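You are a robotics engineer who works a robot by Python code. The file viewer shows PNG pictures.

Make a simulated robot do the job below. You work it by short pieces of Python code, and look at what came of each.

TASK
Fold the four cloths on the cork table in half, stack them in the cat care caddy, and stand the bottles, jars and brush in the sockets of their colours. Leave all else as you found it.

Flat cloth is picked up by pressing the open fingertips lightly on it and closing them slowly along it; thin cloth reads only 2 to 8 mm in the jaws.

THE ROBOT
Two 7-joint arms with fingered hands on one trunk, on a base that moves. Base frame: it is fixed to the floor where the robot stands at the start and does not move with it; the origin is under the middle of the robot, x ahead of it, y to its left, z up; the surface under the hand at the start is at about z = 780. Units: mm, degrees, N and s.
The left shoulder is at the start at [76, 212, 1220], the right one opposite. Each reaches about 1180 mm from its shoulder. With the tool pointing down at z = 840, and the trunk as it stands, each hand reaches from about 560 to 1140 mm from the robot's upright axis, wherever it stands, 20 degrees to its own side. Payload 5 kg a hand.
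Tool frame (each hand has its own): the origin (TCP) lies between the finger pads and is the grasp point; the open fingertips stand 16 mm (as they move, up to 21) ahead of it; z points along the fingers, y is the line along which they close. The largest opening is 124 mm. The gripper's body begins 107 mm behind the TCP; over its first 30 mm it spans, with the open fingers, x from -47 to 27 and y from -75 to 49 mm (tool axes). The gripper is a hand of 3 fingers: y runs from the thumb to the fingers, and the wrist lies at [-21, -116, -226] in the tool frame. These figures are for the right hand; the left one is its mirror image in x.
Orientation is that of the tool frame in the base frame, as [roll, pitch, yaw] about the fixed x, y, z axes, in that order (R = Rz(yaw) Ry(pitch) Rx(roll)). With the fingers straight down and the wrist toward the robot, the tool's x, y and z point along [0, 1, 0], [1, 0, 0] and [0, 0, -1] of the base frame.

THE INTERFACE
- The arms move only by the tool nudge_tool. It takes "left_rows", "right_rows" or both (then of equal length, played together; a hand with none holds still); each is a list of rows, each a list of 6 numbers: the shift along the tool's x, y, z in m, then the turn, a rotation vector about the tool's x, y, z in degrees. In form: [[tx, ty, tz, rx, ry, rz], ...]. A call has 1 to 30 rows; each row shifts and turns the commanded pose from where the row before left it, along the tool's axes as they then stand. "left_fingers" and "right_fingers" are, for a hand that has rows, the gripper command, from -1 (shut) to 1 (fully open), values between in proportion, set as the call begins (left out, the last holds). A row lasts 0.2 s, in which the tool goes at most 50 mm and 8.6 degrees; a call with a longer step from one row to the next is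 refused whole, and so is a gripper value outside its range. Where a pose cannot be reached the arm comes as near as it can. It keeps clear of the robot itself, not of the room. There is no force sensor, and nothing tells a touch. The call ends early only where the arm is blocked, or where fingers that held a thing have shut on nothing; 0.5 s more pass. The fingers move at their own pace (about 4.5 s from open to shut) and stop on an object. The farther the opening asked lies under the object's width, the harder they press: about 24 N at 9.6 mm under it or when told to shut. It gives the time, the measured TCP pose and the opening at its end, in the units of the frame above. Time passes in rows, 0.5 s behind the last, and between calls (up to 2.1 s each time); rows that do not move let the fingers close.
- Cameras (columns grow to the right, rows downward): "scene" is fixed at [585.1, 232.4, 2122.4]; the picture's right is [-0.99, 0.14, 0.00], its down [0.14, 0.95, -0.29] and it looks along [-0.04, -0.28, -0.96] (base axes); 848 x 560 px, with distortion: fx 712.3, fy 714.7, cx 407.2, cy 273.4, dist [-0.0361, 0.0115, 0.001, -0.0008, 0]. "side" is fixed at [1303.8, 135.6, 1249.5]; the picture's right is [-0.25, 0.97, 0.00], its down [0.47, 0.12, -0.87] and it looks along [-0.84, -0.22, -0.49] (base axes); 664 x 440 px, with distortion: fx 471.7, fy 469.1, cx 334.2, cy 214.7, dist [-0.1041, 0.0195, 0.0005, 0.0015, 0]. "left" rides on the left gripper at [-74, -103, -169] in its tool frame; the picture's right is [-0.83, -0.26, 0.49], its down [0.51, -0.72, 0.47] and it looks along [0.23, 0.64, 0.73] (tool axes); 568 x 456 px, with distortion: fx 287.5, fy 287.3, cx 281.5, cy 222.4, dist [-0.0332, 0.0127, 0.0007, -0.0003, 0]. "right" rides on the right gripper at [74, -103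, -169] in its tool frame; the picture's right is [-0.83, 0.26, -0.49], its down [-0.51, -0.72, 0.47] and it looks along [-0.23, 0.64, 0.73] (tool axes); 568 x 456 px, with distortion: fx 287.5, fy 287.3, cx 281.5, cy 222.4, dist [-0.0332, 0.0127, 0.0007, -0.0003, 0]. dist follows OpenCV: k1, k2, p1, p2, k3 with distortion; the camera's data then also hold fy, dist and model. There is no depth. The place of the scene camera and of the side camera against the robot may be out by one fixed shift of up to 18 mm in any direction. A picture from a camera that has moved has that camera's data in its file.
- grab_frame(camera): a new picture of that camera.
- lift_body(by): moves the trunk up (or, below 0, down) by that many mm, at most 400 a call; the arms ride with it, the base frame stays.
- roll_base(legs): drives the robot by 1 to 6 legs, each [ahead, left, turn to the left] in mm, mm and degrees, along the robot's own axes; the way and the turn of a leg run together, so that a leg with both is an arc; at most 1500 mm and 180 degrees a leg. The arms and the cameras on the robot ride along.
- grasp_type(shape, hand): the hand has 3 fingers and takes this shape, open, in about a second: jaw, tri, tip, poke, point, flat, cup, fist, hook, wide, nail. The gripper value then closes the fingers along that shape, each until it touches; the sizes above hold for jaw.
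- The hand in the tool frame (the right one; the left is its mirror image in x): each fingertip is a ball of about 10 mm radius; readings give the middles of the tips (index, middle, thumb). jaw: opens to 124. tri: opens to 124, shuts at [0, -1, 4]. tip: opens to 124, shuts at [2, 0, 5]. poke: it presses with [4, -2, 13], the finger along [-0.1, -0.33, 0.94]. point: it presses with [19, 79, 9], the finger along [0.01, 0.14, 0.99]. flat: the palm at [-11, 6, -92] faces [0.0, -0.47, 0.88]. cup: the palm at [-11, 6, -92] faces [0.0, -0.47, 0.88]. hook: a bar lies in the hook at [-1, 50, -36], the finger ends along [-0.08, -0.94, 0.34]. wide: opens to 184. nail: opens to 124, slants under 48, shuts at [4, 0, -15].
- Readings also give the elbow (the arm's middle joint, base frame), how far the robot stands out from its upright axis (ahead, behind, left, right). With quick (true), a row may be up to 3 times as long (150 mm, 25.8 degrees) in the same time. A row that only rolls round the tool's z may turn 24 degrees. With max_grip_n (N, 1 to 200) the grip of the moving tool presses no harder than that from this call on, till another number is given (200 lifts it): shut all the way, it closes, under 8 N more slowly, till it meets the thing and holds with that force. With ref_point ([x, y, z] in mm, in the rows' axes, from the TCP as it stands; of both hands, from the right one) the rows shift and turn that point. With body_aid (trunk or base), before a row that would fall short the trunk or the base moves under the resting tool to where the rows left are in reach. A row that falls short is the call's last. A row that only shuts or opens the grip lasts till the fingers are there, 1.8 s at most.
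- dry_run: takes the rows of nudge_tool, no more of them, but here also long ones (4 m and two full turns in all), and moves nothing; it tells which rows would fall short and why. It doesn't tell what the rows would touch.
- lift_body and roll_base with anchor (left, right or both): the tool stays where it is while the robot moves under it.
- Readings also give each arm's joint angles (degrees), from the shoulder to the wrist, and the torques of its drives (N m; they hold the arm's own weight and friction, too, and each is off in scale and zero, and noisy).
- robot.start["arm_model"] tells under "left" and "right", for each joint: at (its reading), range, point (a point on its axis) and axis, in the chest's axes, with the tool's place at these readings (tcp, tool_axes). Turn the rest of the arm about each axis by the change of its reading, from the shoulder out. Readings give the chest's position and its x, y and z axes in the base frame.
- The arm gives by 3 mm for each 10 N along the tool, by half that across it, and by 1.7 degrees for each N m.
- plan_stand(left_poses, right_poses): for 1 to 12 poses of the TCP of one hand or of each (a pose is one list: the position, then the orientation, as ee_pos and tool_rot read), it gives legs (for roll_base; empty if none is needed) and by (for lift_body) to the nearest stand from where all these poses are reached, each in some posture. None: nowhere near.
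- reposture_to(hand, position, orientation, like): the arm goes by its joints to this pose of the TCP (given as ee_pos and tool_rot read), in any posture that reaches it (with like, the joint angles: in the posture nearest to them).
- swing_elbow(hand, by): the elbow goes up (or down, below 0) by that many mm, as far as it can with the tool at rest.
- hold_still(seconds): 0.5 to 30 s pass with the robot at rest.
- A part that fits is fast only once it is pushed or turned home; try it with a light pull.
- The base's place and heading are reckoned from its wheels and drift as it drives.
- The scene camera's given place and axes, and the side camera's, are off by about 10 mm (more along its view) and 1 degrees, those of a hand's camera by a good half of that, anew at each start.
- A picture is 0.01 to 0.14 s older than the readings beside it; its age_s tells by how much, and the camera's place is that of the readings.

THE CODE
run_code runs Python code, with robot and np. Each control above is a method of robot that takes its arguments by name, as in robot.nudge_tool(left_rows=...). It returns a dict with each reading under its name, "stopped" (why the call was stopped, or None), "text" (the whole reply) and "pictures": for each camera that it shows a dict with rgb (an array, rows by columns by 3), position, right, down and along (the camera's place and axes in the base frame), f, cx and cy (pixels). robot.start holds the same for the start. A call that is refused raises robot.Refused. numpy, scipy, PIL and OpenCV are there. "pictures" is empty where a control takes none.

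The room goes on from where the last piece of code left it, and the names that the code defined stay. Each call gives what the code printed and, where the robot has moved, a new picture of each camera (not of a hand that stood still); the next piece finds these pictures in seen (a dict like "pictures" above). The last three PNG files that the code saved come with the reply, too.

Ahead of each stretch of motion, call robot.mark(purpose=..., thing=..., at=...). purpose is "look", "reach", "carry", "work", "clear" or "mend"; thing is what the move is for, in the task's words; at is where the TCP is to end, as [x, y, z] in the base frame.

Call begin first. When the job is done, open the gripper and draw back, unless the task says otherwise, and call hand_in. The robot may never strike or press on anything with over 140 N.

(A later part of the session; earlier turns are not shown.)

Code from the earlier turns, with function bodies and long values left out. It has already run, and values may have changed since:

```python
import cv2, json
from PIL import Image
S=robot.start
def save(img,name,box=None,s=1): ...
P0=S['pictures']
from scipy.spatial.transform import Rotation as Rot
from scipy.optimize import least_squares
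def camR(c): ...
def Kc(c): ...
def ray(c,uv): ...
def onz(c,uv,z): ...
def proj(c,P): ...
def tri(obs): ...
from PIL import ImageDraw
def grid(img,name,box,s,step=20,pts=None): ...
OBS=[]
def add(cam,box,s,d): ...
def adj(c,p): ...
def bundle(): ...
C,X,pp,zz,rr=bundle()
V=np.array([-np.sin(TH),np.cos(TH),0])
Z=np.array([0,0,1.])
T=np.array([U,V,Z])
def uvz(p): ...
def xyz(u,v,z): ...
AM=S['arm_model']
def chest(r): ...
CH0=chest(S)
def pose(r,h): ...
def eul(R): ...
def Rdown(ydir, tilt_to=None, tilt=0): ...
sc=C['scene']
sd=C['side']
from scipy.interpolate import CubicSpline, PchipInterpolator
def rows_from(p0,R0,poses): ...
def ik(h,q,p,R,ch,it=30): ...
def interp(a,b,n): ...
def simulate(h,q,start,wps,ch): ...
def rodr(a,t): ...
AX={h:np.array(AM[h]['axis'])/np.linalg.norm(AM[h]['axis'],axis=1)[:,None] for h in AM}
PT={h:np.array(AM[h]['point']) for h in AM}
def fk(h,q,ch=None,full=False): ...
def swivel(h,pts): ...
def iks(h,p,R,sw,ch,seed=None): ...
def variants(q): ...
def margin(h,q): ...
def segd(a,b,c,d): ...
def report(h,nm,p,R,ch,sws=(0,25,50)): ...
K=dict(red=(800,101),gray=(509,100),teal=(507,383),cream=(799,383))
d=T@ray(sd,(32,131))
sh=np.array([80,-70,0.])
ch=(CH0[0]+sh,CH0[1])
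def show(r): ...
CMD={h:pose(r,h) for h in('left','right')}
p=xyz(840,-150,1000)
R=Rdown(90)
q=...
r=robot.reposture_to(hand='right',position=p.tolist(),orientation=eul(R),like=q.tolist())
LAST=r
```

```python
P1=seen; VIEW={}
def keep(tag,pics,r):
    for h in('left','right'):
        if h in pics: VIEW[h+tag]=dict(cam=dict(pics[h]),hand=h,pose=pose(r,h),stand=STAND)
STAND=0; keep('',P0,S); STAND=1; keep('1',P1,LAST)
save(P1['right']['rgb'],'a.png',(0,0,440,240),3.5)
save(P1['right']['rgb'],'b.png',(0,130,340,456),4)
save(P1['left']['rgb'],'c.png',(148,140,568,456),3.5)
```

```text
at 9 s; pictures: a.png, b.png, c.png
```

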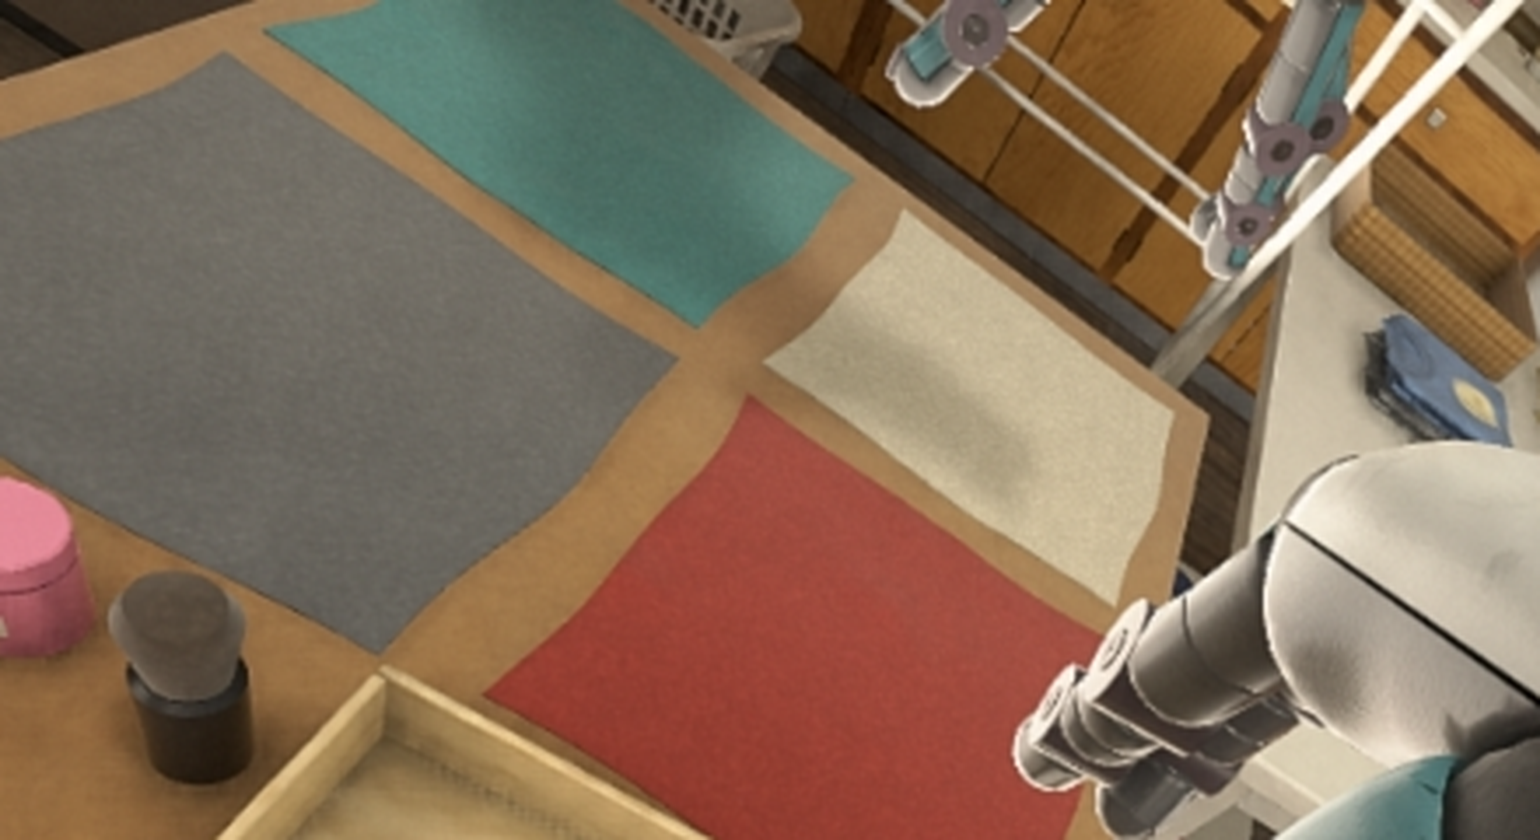

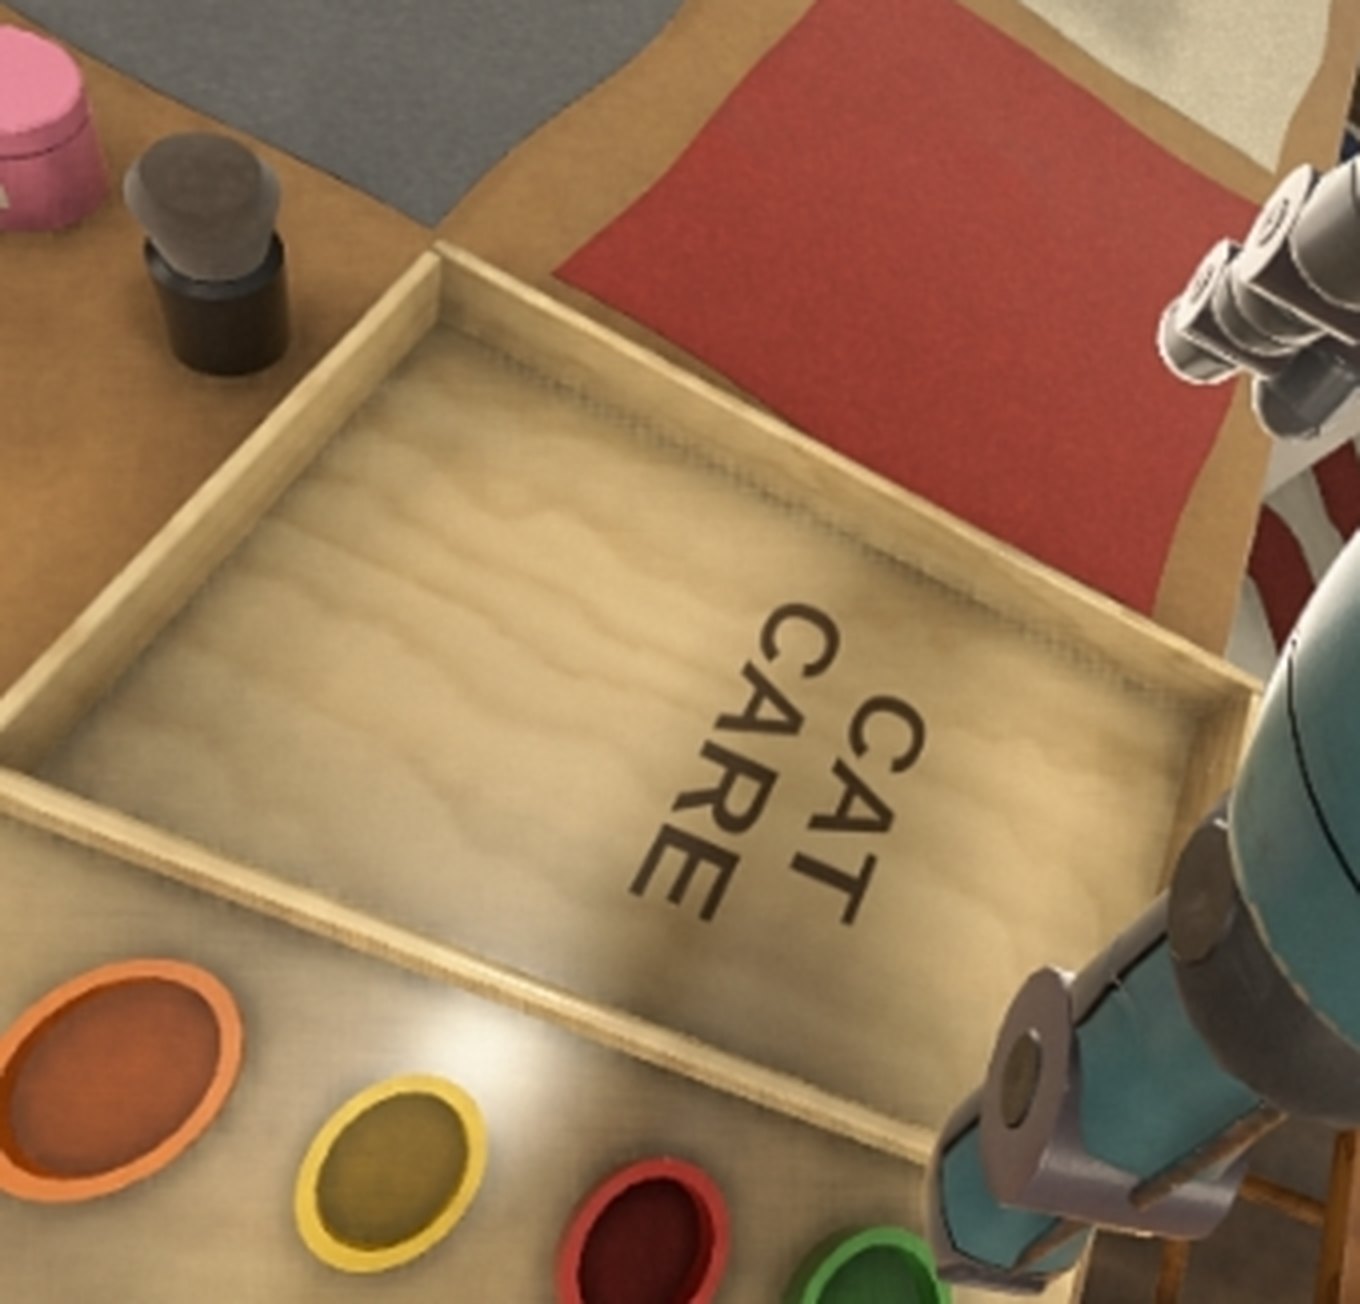

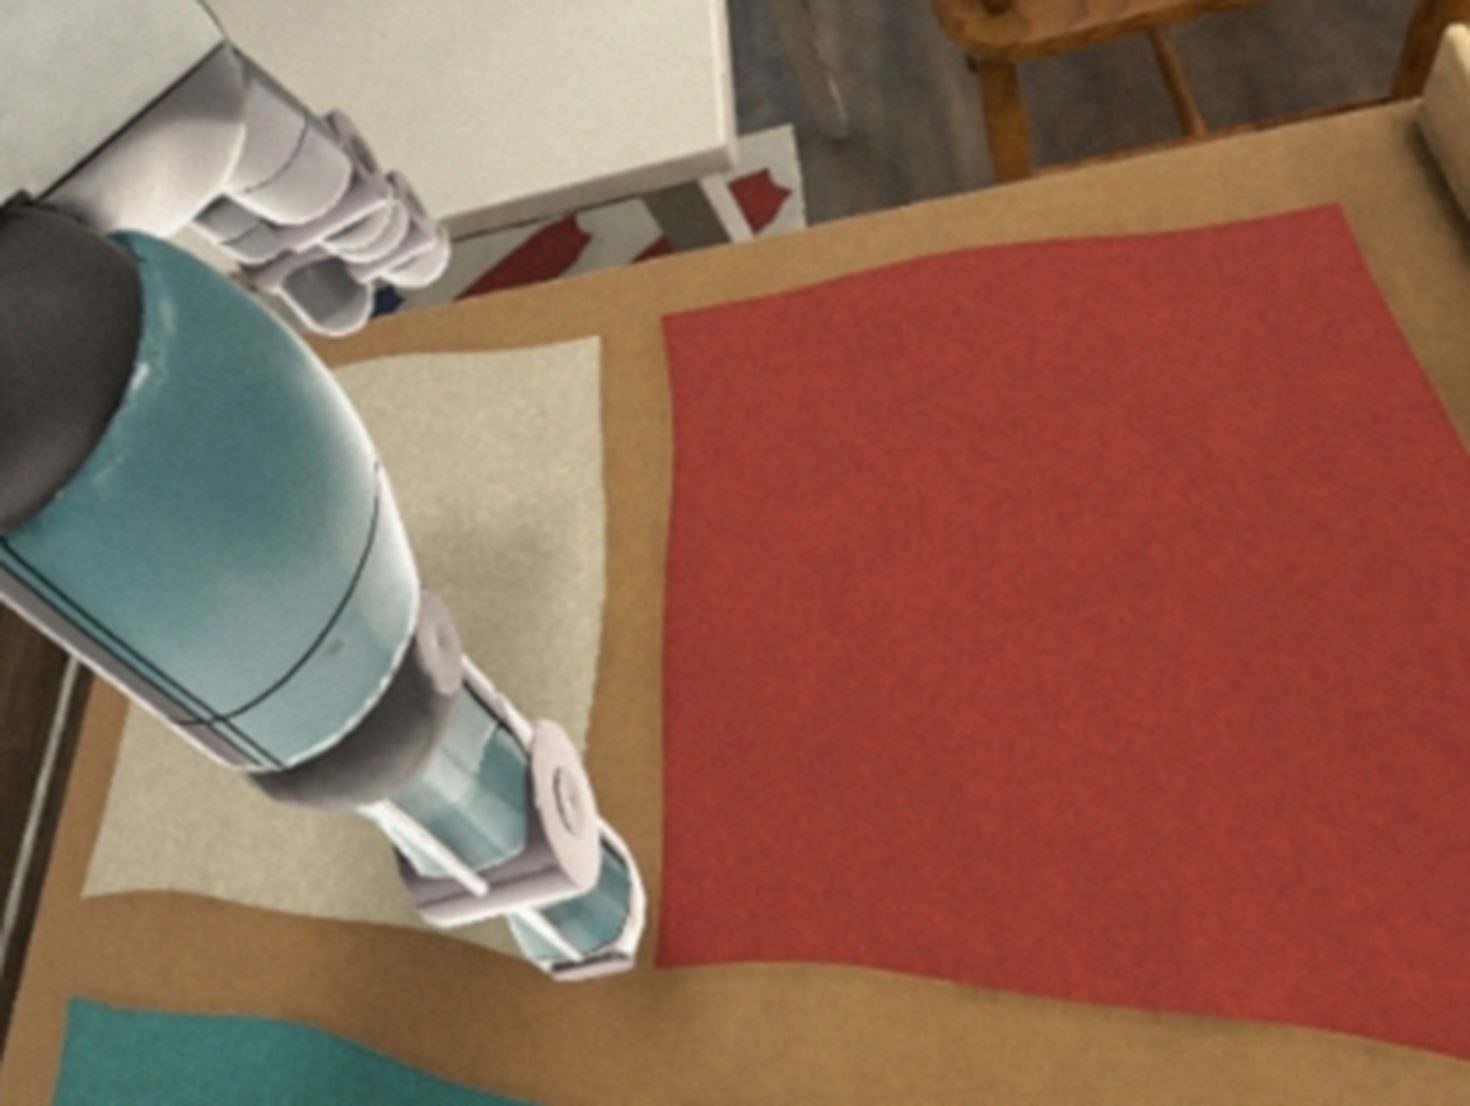

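```python
add('right1',(0,0),3.5,dict(K_grayNL=(225,50),K_tealNR=(263,31),K_tealFL=(855,180),K_tealFR=(698,329),K_grayFL=(681,357),K_grayFR=(378,656),K_creamNL=(904,206),K_creamNR=(762,362),K_creamFL=(1174,413),K_creamFR=(1116,606),K_redNL=(749,393),K_redNR=(481,694),T_FL=(1207,412),rimNL=(383,664),c_black=(176,610)))
add('right1',(0,130),4,dict(s_yellow=(392,1171),s_orange=(110,1077)))
add('left1',(148,140),3.5,dict(K_redFL=(662,317),K_redFR=(1339,203),K_redNL=(656,968),K_creamFR=(600,336),K_creamNL=(81,897),K_tealFL=(70,996),rimFL=(1452,27)))
def rv(a): return Rot.from_rotvec(np.radians(a)).as_matrix()
def handcam(c,ps,m,e=np.zeros(6),st=np.zeros(3),piv=np.zeros(3)):
    # m: mount error in tool frame; e: arm error in base frame; st: stand error (dx,dy,dyaw)
    p,R=ps; c=dict(c)
    cp=R.T@(c['position']-p)+m[:3]; cR=rv(m[3:])@R.T@camR(c).T
    R2=rv(e[3:])@R; p2=p+e[:3]
    Rs=rv([0,0,st[2]]); p2=Rs@(p2-piv)+piv+np.r_[st[:2],0]; R2=Rs@R2
    c['position']=p2+R2@cp; A=(R2@cR).T; c['right'],c['down'],c['along']=A
    return c
FIX={k:dict(P0[k]) for k in('scene','side')}
ZT=[(780,4)]
def bundle2(ref):
    names=sorted({n for _,n,_ in OBS}); views=[v for v in VIEW if any(o[0]==v for o in OBS)]
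    stands=sorted({VIEW[v]['stand'] for v in views}); nv=len(views); ns=len(stands)
    X0=np.array([X[n] if n in X else tri([(C[c] if c in C else VIEW[c]['cam'],uv) for c,m,uv in OBS if m==n]) for n in names])
    idx={c:([names.index(n) for cc,n,_ in OBS if cc==c],np.array([uv for cc,_,uv in OBS if cc==c])) for c in list(FIX)+views}
    def unpack(x):
        f=x[:12].reshape(2,6);m=x[12:24].reshape(2,6);b=x[24:30].reshape(2,3);o=30;e=x[o:o+6*nv].reshape(-1,6);o+=6*nv;st=x[o:o+3*ns].reshape(-1,3);o+=3*ns
        return f,m,b,e,st,x[o:-3].reshape(-1,3),x[-3:]
    def cams(f,m,b,e,st):
        Cc={k:adj(FIX[k],f[i]) for i,k in enumerate(FIX)}
        for i,v in enumerate(views):
            w=VIEW[v];j=int(w['hand']=='right');Cc[v]=handcam(w['cam'],w['pose'],m[j],e[i]+np.r_[b[j],0,0,0],st[stands.index(w['stand'])])
        return Cc
    def res(x):
        f,m,b,e,st,Xx,zz=unpack(x);Cc=cams(f,m,b,e,st);r=[]
        for c,(ii,uv) in idx.items(): r.append(((proj(Cc[c],Xx[ii])-uv)/.35).ravel())
        r+=[(f/np.array([15]*3+[.8]*3)).ravel(),(m/np.array([4]*3+[.5]*3)).ravel(),b.ravel()/2,(e/np.array([1.5]*3+[.2]*3)).ravel()]
        for i,s_ in enumerate(stands): r.append(st[i]/(np.array([.01,.01,.001]) if s_==ref else np.array([10,10,1.])))
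        q=[]
        for i,n in enumerate(names):
            if n[:2]=='K_': q.append((Xx[i,2]-zz[0]-1.5)/.7)
            elif n[:2]=='T_': q.append((Xx[i,2]-zz[0])/.7)
            elif n[:2]=='s_': q.append((Xx[i,2]-zz[1])/.5)
            elif n[:3]=='rim': q.append((Xx[i,2]-zz[2])/.5)
            else: q.append((Xx[i,2]-X0[i,2])/300)
        q+=[(zz[0]-a)/s_ for a,s_ in ZT]
        return np.concatenate(r+[q])
    s=least_squares(res,np.r_[np.zeros(30+6*nv+3*ns),X0.ravel(),780,810,831],loss='soft_l1',f_scale=2,max_nfev=25)
    f,m,b,e,st,Xx,zz=unpack(s.x);Cc=cams(f,m,b,e,st)
    rr=res(s.x)[:2*len(OBS)]*.35
    print('z',zz,'rms',np.sqrt((rr**2).mean()).round(2),'max',abs(rr).max().round(2));print('mount',np.round(m,2).tolist(),'bias',b.tolist() and np.round(b@T.T,1).tolist(),'stand',np.round(st,2).tolist())
    for v,ee in zip(views,e): print(v,uvz(ee[:3]),np.round(ee[3:],2).tolist())
    return Cc,dict(zip(names,Xx)),dict(left=m[0],right=m[1]),dict(left=b[0],right=b[1]),zz
C,X,MNT,BIAS,zz=bundle2(1)
for n in X:
    if n[0] in 'Kr': print(n,uvz(X[n]))
sc=C['scene'];sd=C['side']
def rod(obs):
    A=[];b=[]
    for c,uv in obs:
        d=T@ray(c,uv);p=uvz(c['position']);n=np.array([-d[2],d[1]]);A.append(n);b.append(n@p[1:])
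    return np.linalg.lstsq(np.array(A),np.array(b),rcond=None)[0]
for a,b in [((574,410),(281,20)),((652,345),(288,11)),((652,345),(281,20)),((574,410),(288,11)),((652,345),(405,1))]:
    vz=rod([(sd,a),(C['right1'],b)]); print(a,b,vz,uvz(onz(sd,a,vz[1])))
```

```text
z [781.4 809.1 830.5] rms 0.31 max 2.14
mount [[3.58, -7.18, -3.14, -0.1, -0.43, 0.34], [1.2, 8.97, 4.57, 0.65, -0.32, 0.57]] bias [[-3.1, 0.3, 1.1], [-2.0, -2.0, -1.6]] stand [[-0.75, -7.03, 0.35], [0.0, -0.0, -0.0]]
left [-1.1  1.2  0.1] [0.01, -0.01, -0.12]
right [ 1.4 -3.1  1.5] [-0.11, 0.09, 0.14]
left1 [-0.5 -0.9  0.4] [-0.05, -0.02, 0.11]
right1 [-3.2  0.9 -3.9] [0.03, 0.35, 0.0]
K_creamFL [927.8 505.5 782.7]
K_creamFR [924.8 254.7 783.3]
K_creamNL [673.9 512.2 783.1]
K_creamNR [670.8 260.8 782.9]
K_grayFL [637.8 222.  783.5]
K_grayFR [633.5 -28.3 783. ]
K_grayNL [384.4 228.3 782.8]
K_grayNR [380.6 -21.7 782.9]
K_redFL [929.  223.6 783.3]
K_redFR [925.4 -26.8 782.4]
K_redNL [675.5 229.6 783.1]
K_redNR [671.7 -20.8 782.7]
K_tealFL [635.5 504.4 783.1]
K_tealFR [632.9 254.1 782.8]
K_tealNL [380.7 510.3 782.9]
K_tealNR [380.2 260.4 782.2]
rimFL [954.  -58.  830.3]
rimFR [ 954.4 -221.5  830.1]
rimNL [653.  -58.4 830.9]
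rimNR [ 653.6 -220.8  830.7]
(574, 410) (281, 20) [566.4 872.6] [849.4 566.4 872.6]
(652, 345) (288, 11) [632.5 877.3] [718.9 632.5 877.3]
(652, 345) (281, 20) [642.4 845.7] [677.4 642.4 845.7]
(574, 410) (288, 11) [562.7 899.7] [875.4 562.7 899.7]
(652, 345) (405, 1) [ 575.2 1061. ] [ 960.6  575.2 1061. ]
at 9 s; pictures: none, as the robot has not moved
```

```python
def hc(pics,r,h): return handcam(pics[h],pose(r,h),MNT[h],np.r_[BIAS[h],0,0,0])
def circles(img,name,box,s,curves):
    im=Image.fromarray(img).crop(box); im=im.resize((int(im.width*s),int(im.height*s)),Image.BICUBIC); d=ImageDraw.Draw(im)
    for cv,col in curves:
        pts=[((u-box[0]+.5)*s,(v-box[1]+.5)*s) for u,v in cv]
        if len(pts)==1: d.ellipse([pts[0][0]-2,pts[0][1]-2,pts[0][0]+2,pts[0][1]+2],fill=col)
        else: d.line(pts,fill=col,width=1)
    if name: im.save(name)
    return im
def ball(c,P,r=10):
    d=P-c['position'];d/=np.linalg.norm(d);a=np.cross(d,[.3,.2,1]);a/=np.linalg.norm(a);b=np.cross(d,a);t=np.linspace(0,2*np.pi,40)[:,None]
    return proj(c,P+r*(np.cos(t)*a+np.sin(t)*b))
def tipview(pics,r,h,name,box,s):
    p,R=pose(r,h); c=handcam(pics[h],(p,R),MNT[h])
    cv=[(ball(c,p+R@np.array(t)),(0,255,0)) for t in r[h+'_fingertips']]+[(ball(pics[h],p+R@np.array(t)),(255,0,0)) for t in r[h+'_fingertips']]
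    circles(pics[h]['rgb'],name,box,s,cv)
tipview(P1,LAST,'left','a.png',(150,120,400,456),4)
tipview(P1,LAST,'right','b.png',(164,120,414,456),4)
```

```text
at 9 s; pictures: a.png, b.png
```

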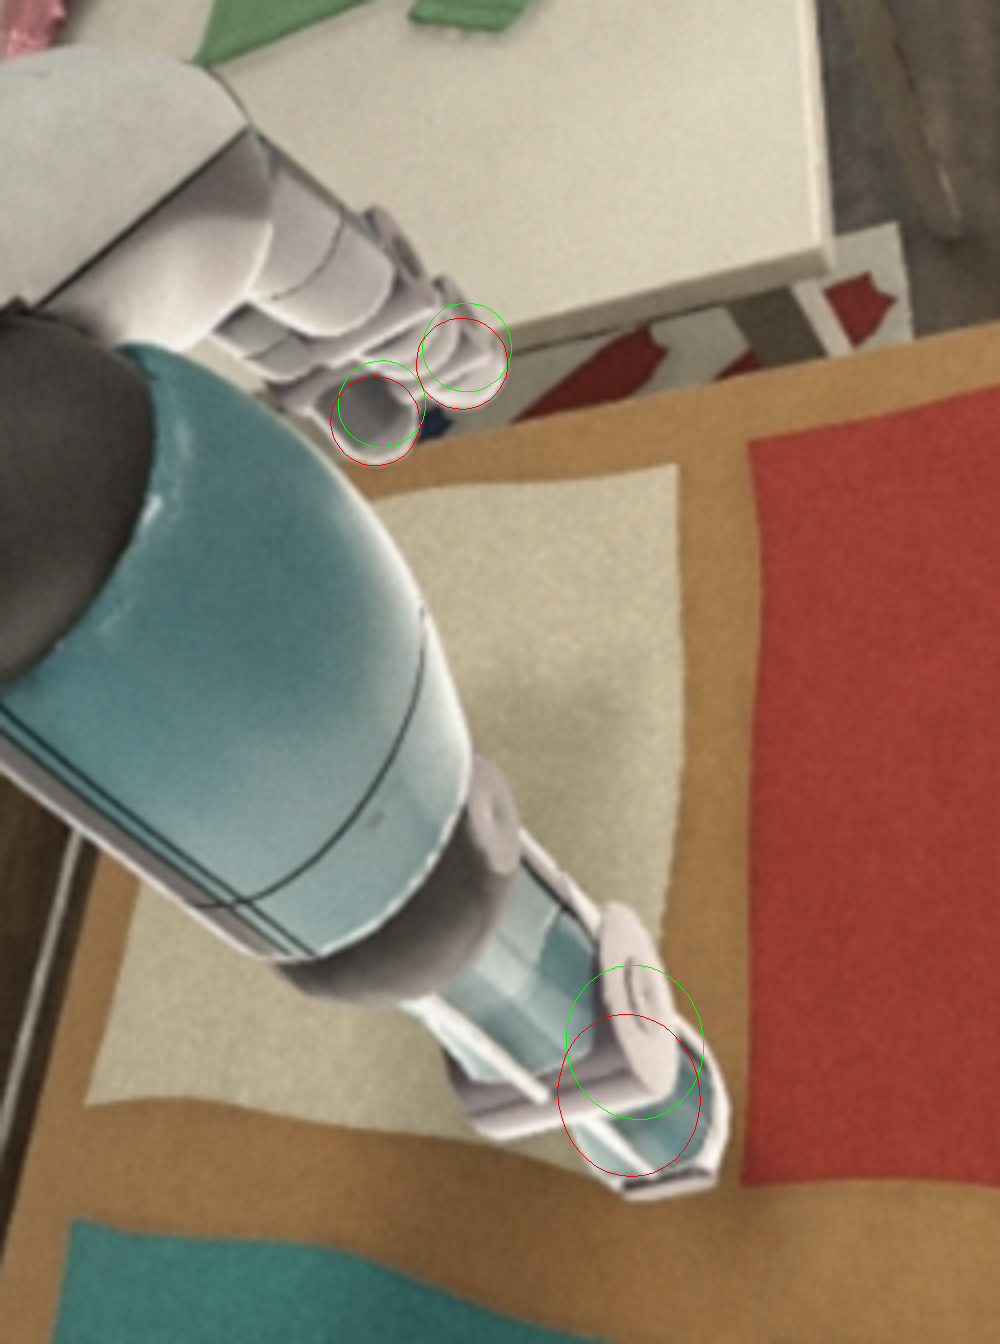

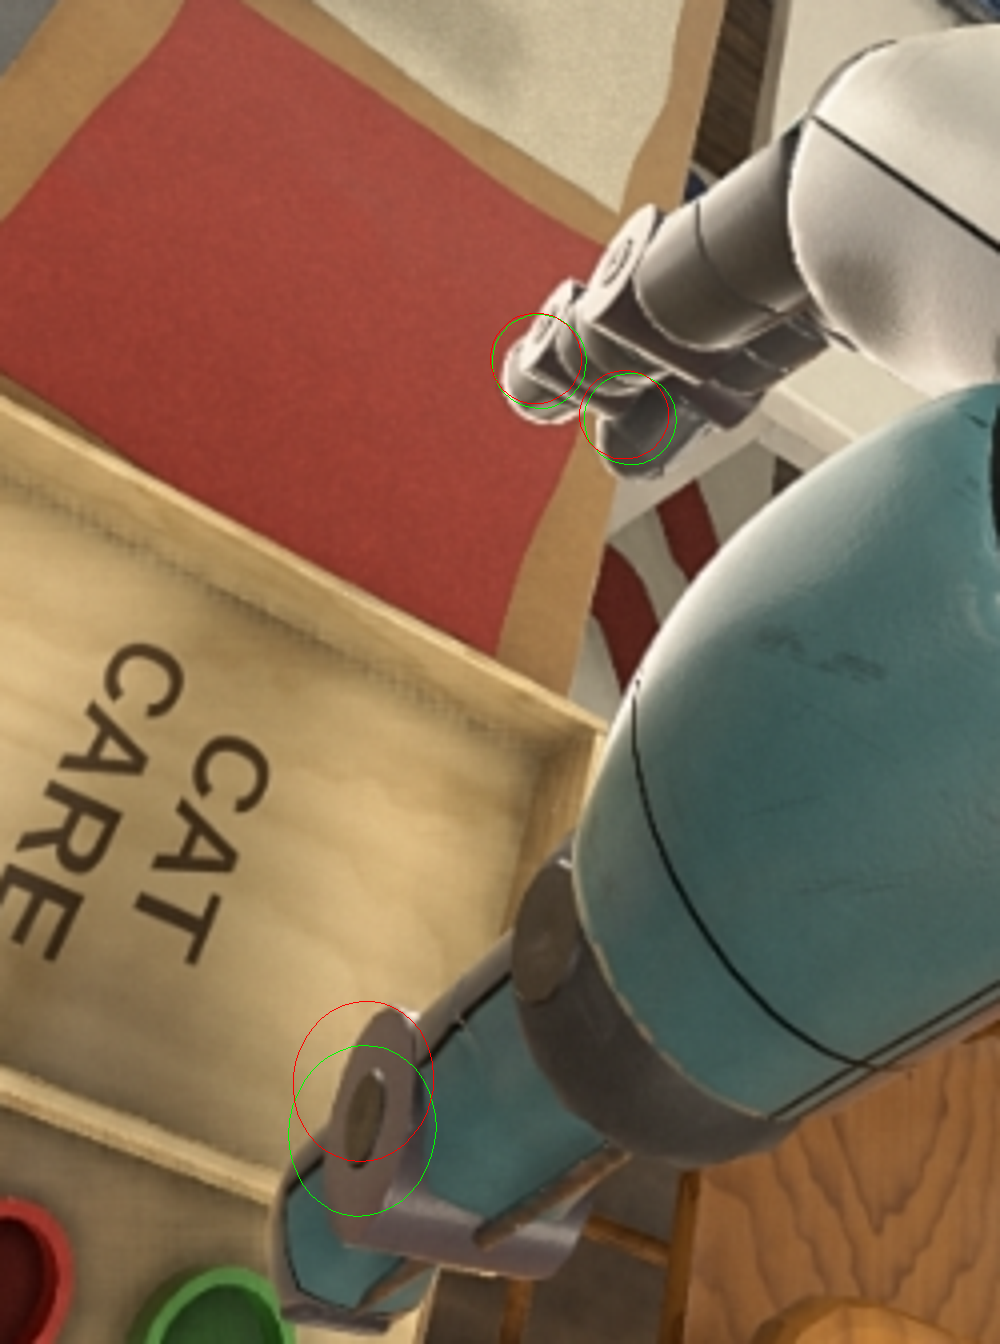

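```python
TIPOBS=[]
def addtips(view,r,box,s,pts,sig):
    h=VIEW[view]['hand']
    for t,xy,sg in zip(r[h+'_fingertips'],pts,sig):
        if xy is not None: TIPOBS.append((view,np.array(t),np.array([box[0]+(xy[0]+.5)/s-.5,box[1]+(xy[1]+.5)/s-.5]),sg))
addtips('left1',LAST,(150,120),4,[(462,364),(375,421),(648,1115)],[1,1,2.5])
addtips('right1',LAST,(164,120),4,[(548,378),(642,432),(350,1240)],[1,1,2.5])
import inspect
def bundle2(ref):
    names=sorted({n for _,n,_ in OBS}); views=[v for v in VIEW if any(o[0]==v for o in OBS)]
    stands=sorted({VIEW[v]['stand'] for v in views}); nv=len(views); ns=len(stands)
    X0=np.array([X[n] if n in X else tri([(C[c] if c in C else VIEW[c]['cam'],uv) for c,m,uv in OBS if m==n]) for n in names])
    idx={c:([names.index(n) for cc,n,_ in OBS if cc==c],np.array([uv for cc,_,uv in OBS if cc==c])) for c in list(FIX)+views}
    def unpack(x):
        f=x[:12].reshape(2,6);m=x[12:24].reshape(2,6);b=x[24:30].reshape(2,3);o=30;e=x[o:o+6*nv].reshape(-1,6);o+=6*nv;st=x[o:o+3*ns].reshape(-1,3);o+=3*ns
        return f,m,b,e,st,x[o:-3].reshape(-1,3),x[-3:]
    def cams(f,m,b,e,st):
        Cc={k:adj(FIX[k],f[i]) for i,k in enumerate(FIX)}
        for i,v in enumerate(views):
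            w=VIEW[v];j=int(w['hand']=='right');Cc[v]=handcam(w['cam'],w['pose'],m[j],e[i]+np.r_[b[j],0,0,0],st[stands.index(w['stand'])])
        return Cc
    def res(x):
        f,m,b,e,st,Xx,zz=unpack(x);Cc=cams(f,m,b,e,st);r=[]
        for c,(ii,uv) in idx.items(): r.append(((proj(Cc[c],Xx[ii])-uv)/.35).ravel())
        for v,t,uv,sg in TIPOBS:
            w=VIEW[v];p,R=w['pose'];r.append((proj(handcam(w['cam'],w['pose'],m[int(w['hand']=='right')]),p+R@t)[0]-uv)/sg)
        r+=[(f/np.array([15]*3+[.8]*3)).ravel(),(m/np.array([7]*3+[.7]*3)).ravel(),b.ravel()/2.5,(e/np.array([2]*3+[.25]*3)).ravel()]
        for i,s_ in enumerate(stands): r.append(st[i]/(np.array([.01,.01,.001]) if s_==ref else np.array([10,10,1.])))
        q=[]
        for i,n in enumerate(names):
            if n[:2]=='K_': q.append((Xx[i,2]-zz[0]-1.5)/.7)
            elif n[:2]=='T_': q.append((Xx[i,2]-zz[0])/.7)
            elif n[:2]=='s_': q.append((Xx[i,2]-zz[1])/.5)
            elif n[:3]=='rim': q.append((Xx[i,2]-zz[2])/.5)
            else: q.append((Xx[i,2]-X0[i,2])/300)
        q+=[(zz[0]-a)/s_ for a,s_ in ZT]
        return np.concatenate(r+[q])
    s=least_squares(res,np.r_[np.zeros(30+6*nv+3*ns),X0.ravel(),780,810,831],loss='soft_l1',f_scale=2,max_nfev=25)
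    f,m,b,e,st,Xx,zz=unpack(s.x);Cc=cams(f,m,b,e,st)
    ra=res(s.x);rr=ra[:2*len(OBS)]*.35
    print('z',zz,'rms',np.sqrt((rr**2).mean()).round(2),'max',abs(rr).max().round(2),'tips',ra[2*len(OBS):2*len(OBS)+2*len(TIPOBS)]);print('mount',np.round(m,2).tolist(),'bias',np.round(b@T.T,1).tolist(),'stand',np.round(st,2).tolist())
    for v,ee in zip(views,e): print(v,uvz(ee[:3]),np.round(ee[3:],2).tolist())
    return Cc,dict(zip(names,Xx)),dict(left=m[0],right=m[1]),dict(left=b[0],right=b[1]),zz
C,X,MNT,BIAS,zz=bundle2(1)
for n in X:
    if n[:5] in('K_red',) or n[0]=='r': print(n,uvz(X[n]))
```

```text
z [781.4 809.2 830.6] rms 0.26 max 1.15 tips [ -0.1  -0.9   0.2  -0.9  -1.7  -3.9  -0.7  -1.8  -1.7  -0.9   1.7 -11.6]
mount [[0.79, -1.58, -2.78, 0.31, -0.21, 0.17], [0.37, 5.67, 3.49, 0.11, 0.12, -0.28]] bias [[-4.1, 0.7, 1.7], [-0.4, -2.0, -3.1]] stand [[-0.61, -2.43, -0.03], [-0.0, -0.0, -0.0]]
left [-2.6  1.8  0.8] [-0.17, -0.02, 0.08]
right [ 2.7 -4.1  0.3] [-0.77, 0.3, -0.49]
left1 [-1.3 -1.1  0.8] [-0.2, 0.21, -0.07]
right1 [-3.   2.  -3.2] [-0.68, 0.08, -0.83]
K_redFL [928.8 222.8 783.1]
K_redFR [925.2 -26.9 782.5]
K_redNL [675.8 229.5 783.3]
K_redNR [672.  -21.  782.9]
rimFL [954.  -57.7 830.4]
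rimFR [ 954.1 -221.3  830.4]
rimNL [653.  -58.3 830.9]
rimNR [ 653.3 -220.6  830.7]
at 9 s; pictures: none, as the robot has not moved
```

```python
ALV={h:VIEW[h]['pose'][1].T@VIEW[h]['cam']['along'] for h in('left','right')}
def bundle2(ref,quiet=False):
    names=sorted({n for _,n,_ in OBS}); views=[v for v in VIEW if any(o[0]==v for o in OBS)]
    stands=sorted({VIEW[v]['stand'] for v in views}); nv=len(views); ns=len(stands)
    X0=np.array([X[n] if n in X else tri([(C[c] if c in C else VIEW[c]['cam'],uv) for c,m,uv in OBS if m==n]) for n in names])
    idx={c:([names.index(n) for cc,n,_ in OBS if cc==c],np.array([uv for cc,_,uv in OBS if cc==c])) for c in list(FIX)+views}
    def unpack(x):
        f=x[:12].reshape(2,6);m=x[12:24].reshape(2,6);b=x[24:30].reshape(2,3);o=30;e=x[o:o+6*nv].reshape(-1,6);o+=6*nv;st=x[o:o+3*ns].reshape(-1,3);o+=3*ns
        return f,m,b,e,st,x[o:-3].reshape(-1,3),x[-3:]
    def cams(f,m,b,e,st):
        Cc={k:adj(FIX[k],f[i]) for i,k in enumerate(FIX)}
        for i,v in enumerate(views):
            w=VIEW[v];j=int(w['hand']=='right');Cc[v]=handcam(w['cam'],w['pose'],m[j],e[i]+np.r_[b[j],0,0,0],st[stands.index(w['stand'])])
        return Cc
    def res(x):
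        f,m,b,e,st,Xx,zz=unpack(x);Cc=cams(f,m,b,e,st);r=[]
        for c,(ii,uv) in idx.items(): r.append(((proj(Cc[c],Xx[ii])-uv)/.35).ravel())
        for v,t,uv,sg in TIPOBS:
            w=VIEW[v];p,R=w['pose'];r.append((proj(handcam(w['cam'],w['pose'],m[int(w['hand']=='right')]),p+R@t)[0]-uv)/sg)
        r+=[(f/np.array([18]*3+[.8]*3)).ravel(),b.ravel()/2.5,(e/np.array([2]*3+[.25]*3)).ravel()]
        for j,h in enumerate(('left','right')):
            a=m[j,:3]@ALV[h]; r+=[(m[j,:3]-a*ALV[h])/5,[a/15],m[j,3:]/.7]
        for i,s_ in enumerate(stands): r.append(st[i]/(np.array([.01,.01,.001]) if s_==ref else np.array([10,10,1.])))
        q=[]
        for i,n in enumerate(names):
            if n[:2]=='K_': q.append((Xx[i,2]-zz[0]-1.5)/.7)
            elif n[:2]=='T_': q.append((Xx[i,2]-zz[0])/.7)
            elif n[:2]=='s_': q.append((Xx[i,2]-zz[1])/.5)
            elif n[:3]=='rim': q.append((Xx[i,2]-zz[2])/.5)
            else: q.append((Xx[i,2]-X0[i,2])/300)
        q+=[(zz[0]-a)/s_ for a,s_ in ZT]
        return np.concatenate(r+[q])
    s=least_squares(res,np.r_[np.zeros(30+6*nv+3*ns),X0.ravel(),780,810,831],max_nfev=15)
    f,m,b,e,st,Xx,zz=unpack(s.x);Cc=cams(f,m,b,e,st)
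    ra=res(s.x);rr=ra[:2*len(OBS)]*.35
    print('z',zz,'rms',np.sqrt((rr**2).mean()).round(2),'max',abs(rr).max().round(2),OBS[abs(rr).argmax()//2][:2],'tips',ra[2*len(OBS):2*len(OBS)+2*len(TIPOBS)]);print('mount',np.round(m,2).tolist(),'bias',np.round(b@T.T,1).tolist(),'stand',np.round(st,2).tolist())
    global ERR; ERR={v:ee+np.r_[b[int(VIEW[v]['hand']=='right')],0,0,0] for v,ee in zip(views,e)}
    if not quiet:
      for v,ee in ERR.items(): print(v,'true-told',uvz(ee[:3]),np.round(T@ee[3:],2).tolist())
    return Cc,dict(zip(names,Xx)),dict(left=m[0],right=m[1]),dict(left=b[0],right=b[1]),zz
C,X,MNT,BIAS,zz=bundle2(1)
for n in X:
    if n[:5] in('K_red',) or n[0]=='r': print(n,uvz(X[n]))
tipview(P1,LAST,'left','a.png',(150,120,400,456),3)
tipview(P1,LAST,'right','b.png',(164,120,414,456),3)
```

```text
z [780.3 808.5 829.3] rms 0.22 max 0.78 ('scene', 'rimNR') tips [ 0.4 -0.2  0.   0.1 -0.7 -0.1 -0.4 -0.9  0.3  1.   0.1 -0.5]
mount [[3.81, 3.26, 2.61, 0.01, -0.47, 0.24], [-1.41, 21.1, 15.34, 0.59, -0.22, 0.34]] bias [[-1.7, 0.6, 0.2], [1.2, -0.9, 0.3]] stand [[0.52, -1.47, 0.28], [-0.0, -0.0, -0.0]]
left true-told [-2.1  0.3  0.1] [-0.03, -0.04, -0.09]
right true-told [ 1.6 -0.6  2.9] [-0.25, -0.09, 0.07]
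left1 true-told [-2.4  1.3  0.3] [-0.04, -0.01, 0.11]
right1 true-told [ 1.6 -1.7 -2. ] [-0.14, 0.21, -0.14]
K_redFL [935.  227.4 782.1]
K_redFR [932.  -18.9 781.5]
K_redNL [685.7 233.  782.1]
K_redNR [682.3 -13.4 781.8]
rimFL [960.2 -49.4 829. ]
rimFR [ 961.  -210.3  828.9]
rimNL [664.  -50.5 829.6]
rimNR [ 664.7 -210.5  829.5]
at 9 s; pictures: a.png, b.png
```

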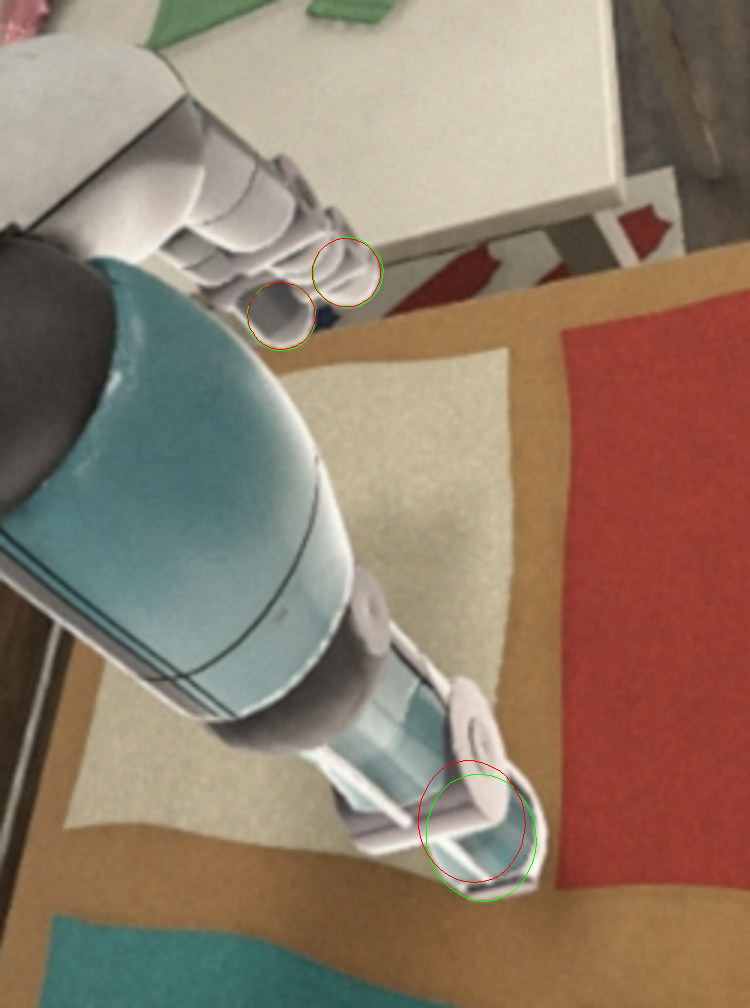

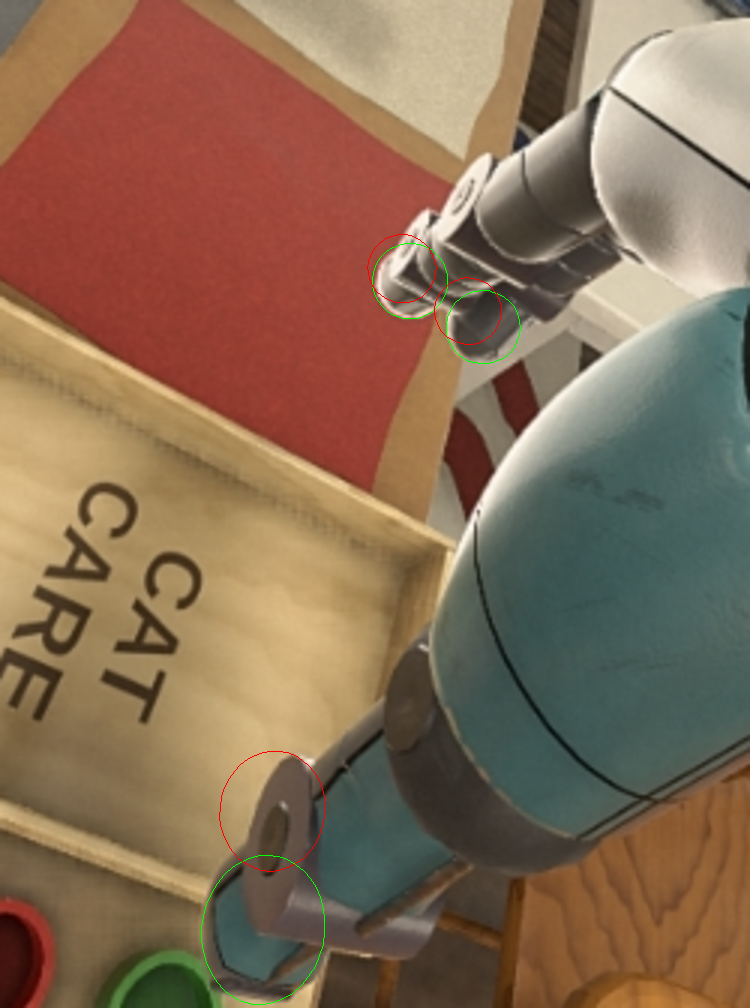

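```python
def plan(paths,vmax=40,wmax=7.5,ease=2.0,nmin=1):
    # paths: {hand:[(p,R),...]} same number of waypoints; smooth, shared timing
    hs=list(paths); W={h:[CMD[h]]+list(paths[h]) for h in hs}; m=len(W[hs[0]])
    def seglen(h,i): return max(np.linalg.norm(W[h][i+1][0]-W[h][i][0])/vmax,np.degrees(Rot.from_matrix(W[h][i][1].T@W[h][i+1][1]).magnitude())/wmax,1e-3)
    s=np.r_[0,np.cumsum([max(seglen(h,i) for h in hs) for i in range(m-1)])]
    ss=np.linspace(0,s[-1],400); D={}
    for h in hs:
        P=np.array([uvz(w[0]) for w in W[h]]); f=PchipInterpolator(s,P)
        rvs=np.array([Rot.from_matrix(w[1]@W[h][0][1].T).as_rotvec() for w in W[h]]); g=PchipInterpolator(s,rvs)
        D[h]=(f,g)
    dl=np.max([np.maximum(np.linalg.norm(np.diff(D[h][0](ss),axis=0),axis=1)/vmax,np.degrees(np.linalg.norm(np.diff(D[h][1](ss),axis=0),axis=1))/wmax) for h in hs],axis=0)
    L=np.r_[0,np.cumsum(dl+1e-9)]; n=max(nmin,int(np.ceil(L[-1]+ease)))
    k=np.arange(n)+.5; w=np.minimum(1,np.minimum(k,n-k)/max(ease,1e-6)); t=np.cumsum(w)/w.sum()*L[-1]
    sq=np.interp(t,L,ss)
    return {h:[(T.T@D[h][0](a),Rot.from_rotvec(D[h][1](a)).as_matrix()@W[h][0][1]) for a in sq] for h in hs}
def G(o): return float(np.clip(o/62-1,-1,1))
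def play(ps,opening=None,dry=False,quiet=False,**kw):
    global LAST
    n=len(next(iter(ps.values())))
    if dry:
        for i in [0]:
            step=max(1,int(np.ceil(n/30))); idx=list(range(n-1,-1,-step))[::-1]
            r=robot.dry_run(**{h+'_rows':rows_from(*CMD[h],[ps[h][j] for j in idx]) for h in ps}); print('dry',n,r['text'].split('\nleft fingertips')[0].split('\nright fingertips')[0])
        return 'every row is in reach' in r['text']
    for i in range(0,n,30):
        a={h+'_rows':rows_from(*CMD[h],ps[h][i:i+30]) for h in ps}
        if opening is not None and i==0:
            for h in ps:
                o=opening.get(h) if isinstance(opening,dict) else opening
                if o is not None: a[h+'_fingers']=G(o)
        r=robot.nudge_tool(**a,**kw); LAST=r
        for h in ps: CMD[h]=ps[h][i:i+30][-1]
        if r['stopped']:
            show(r); print(r['text'])
            for h in ps: CMD[h]=pose(r,h)
            raise RuntimeError('stopped: %s'%r['stopped'])
    if not quiet: show(r)
    return r
RL=Rdown(-90);RR=Rdown(90)
ps=plan({'left':[(xyz(712,110,835),RL)],'right':[(xyz(898,104,835),RR)]})
if play(ps,dry=True):
    robot.mark(purpose='reach',thing='red cloth',at=xyz(712,110,800).tolist())
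    r=play(ps,opening=50)
    for h in('left','right'): print(r[h+'_fingertips'],r[h+'_joint torques'])
```

```text
dry 18 every row is in reach
t 12.7 stopped None base [74.5, -57.1, 6.2] chest [130.8, -48.0, 1229.3]
  left [712.7 109.9 835.3] dev [ 0.7 -0.1  0.3] [-0.3  0.1 -0.1] open 49.4 q [93, 24, -75, 94, 95, -70, -51] elb [ 388.  503. 1033.]
  right [897.3 104.6 834.9] dev [-0.7  0.6 -0.1] [0.  0.  0.2] open 49.0 q [124, 46, -118, 86, 125, -36, -48] elb [ 693. -350. 1235.]
[[-7.5, 33.7, 5.2], [14.5, 34.1, 5.2], [0.6, -36.2, 4.6]] [26.12, -6.41, 21.67, 5.72, 0.74, 0.51, 0.67]
[[8.0, 34.0, 4.2], [-15.2, 33.6, 4.8], [0.2, -36.4, 4.7]] [38.45, -1.42, 15.61, 0.53, 0.67, 0.7, 0.22]
at 13 s; pictures: scene, right, left, side
```

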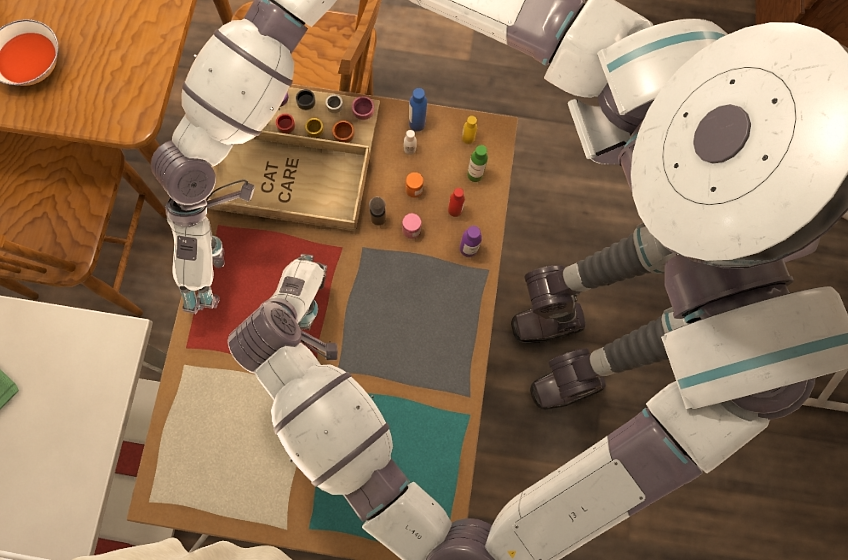

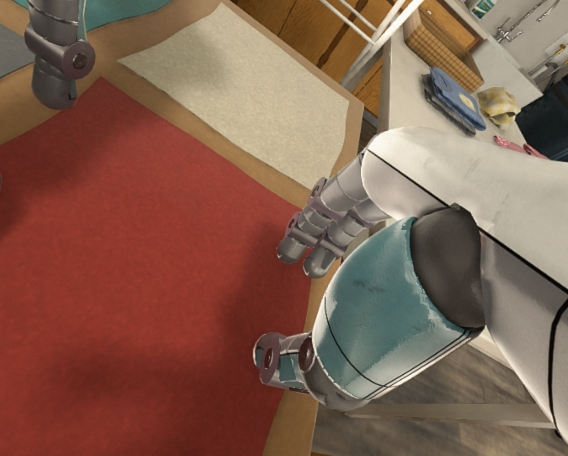

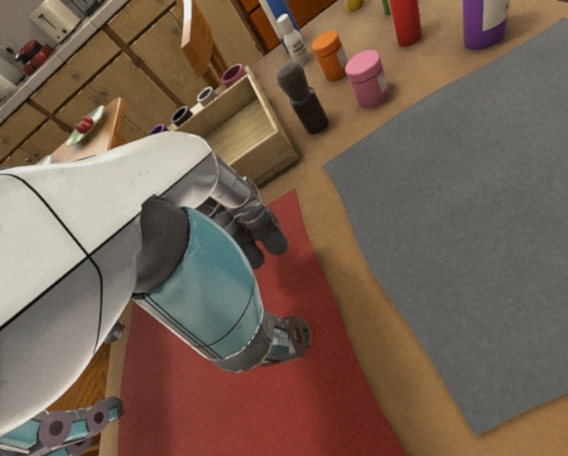

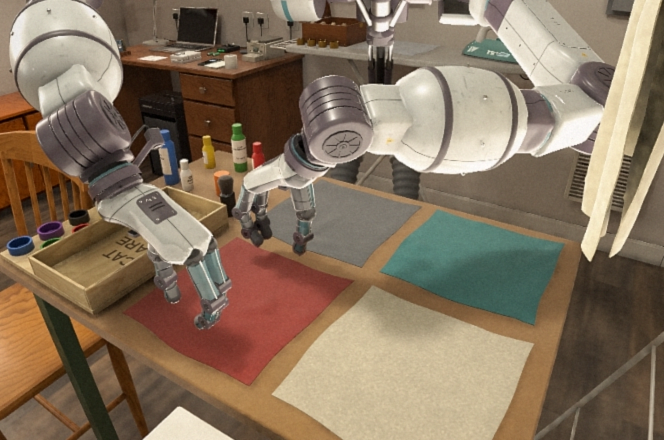

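```python
P2=seen; keep('2',P2,LAST); R2=LAST
def marks(pics,r,h,name,box,s):
    c=hc(pics,r,h); cv=[]
    p,R=pose(r,h)
    for n,P in X.items():
        if (P-c['position'])@c['along']>50: cv.append((proj(c,P),(0,255,0)))
    cv+=[(ball(handcam(pics[h],(p,R),MNT[h]),p+R@np.array(t)),(0,255,255)) for t in r[h+'_fingertips']]
    circles(pics[h]['rgb'],name,box,s,cv)
marks(P2,R2,'right','a.png',(0,0,400,410),3.5)
marks(P2,R2,'left','b.png',(200,0,568,456),3.2)
def top(c,img,name,box,z=782,s=3,pts=()):
    # box=(u0,u1,v0,v1); picture: u up, v to the left
    u0,u1,v0,v1=box; uu,vv=np.meshgrid(np.arange(u1,u0,-1/s),np.arange(v1,v0,-1/s),indexing='ij')
    P=np.stack([uu,vv,np.full_like(uu,z)],-1).reshape(-1,3)@T
    m=proj(c,P).reshape(uu.shape+(2,)).astype(np.float32); m[((P-c['position'])@c['along']<10).reshape(uu.shape)]=-1
    o=cv2.remap(img,m[...,0],m[...,1],cv2.INTER_CUBIC); im=Image.fromarray(o); d=ImageDraw.Draw(im)
    for u in range(int(np.ceil(u0/50))*50,int(u1),50):
        d.text((2,(u1-u)*s-5),str(u),fill=(255,255,0))
        for v in range(int(np.ceil(v0/50))*50,int(v1),50):
            x,y=(v1-v)*s,(u1-u)*s; d.line([x-3,y,x+3,y],fill=(255,255,0)); d.line([x,y-3,x,y+3],fill=(255,255,0))
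    for v in range(int(np.ceil(v0/50))*50,int(v1),50): d.text(((v1-v)*s-8,2),str(v),fill=(255,255,0))
    for u,v in pts: x,y=(v1-v)*s,(u1-u)*s; d.ellipse([x-2,y-2,x+2,y+2],fill=(0,255,255))
    if name: im.save(name)
    return im
top(C['side'],P0['side']['rgb'],'c.png',(360,970,-60,550),s=2)
```

```text
at 13 s; pictures: a.png, b.png, c.png
```

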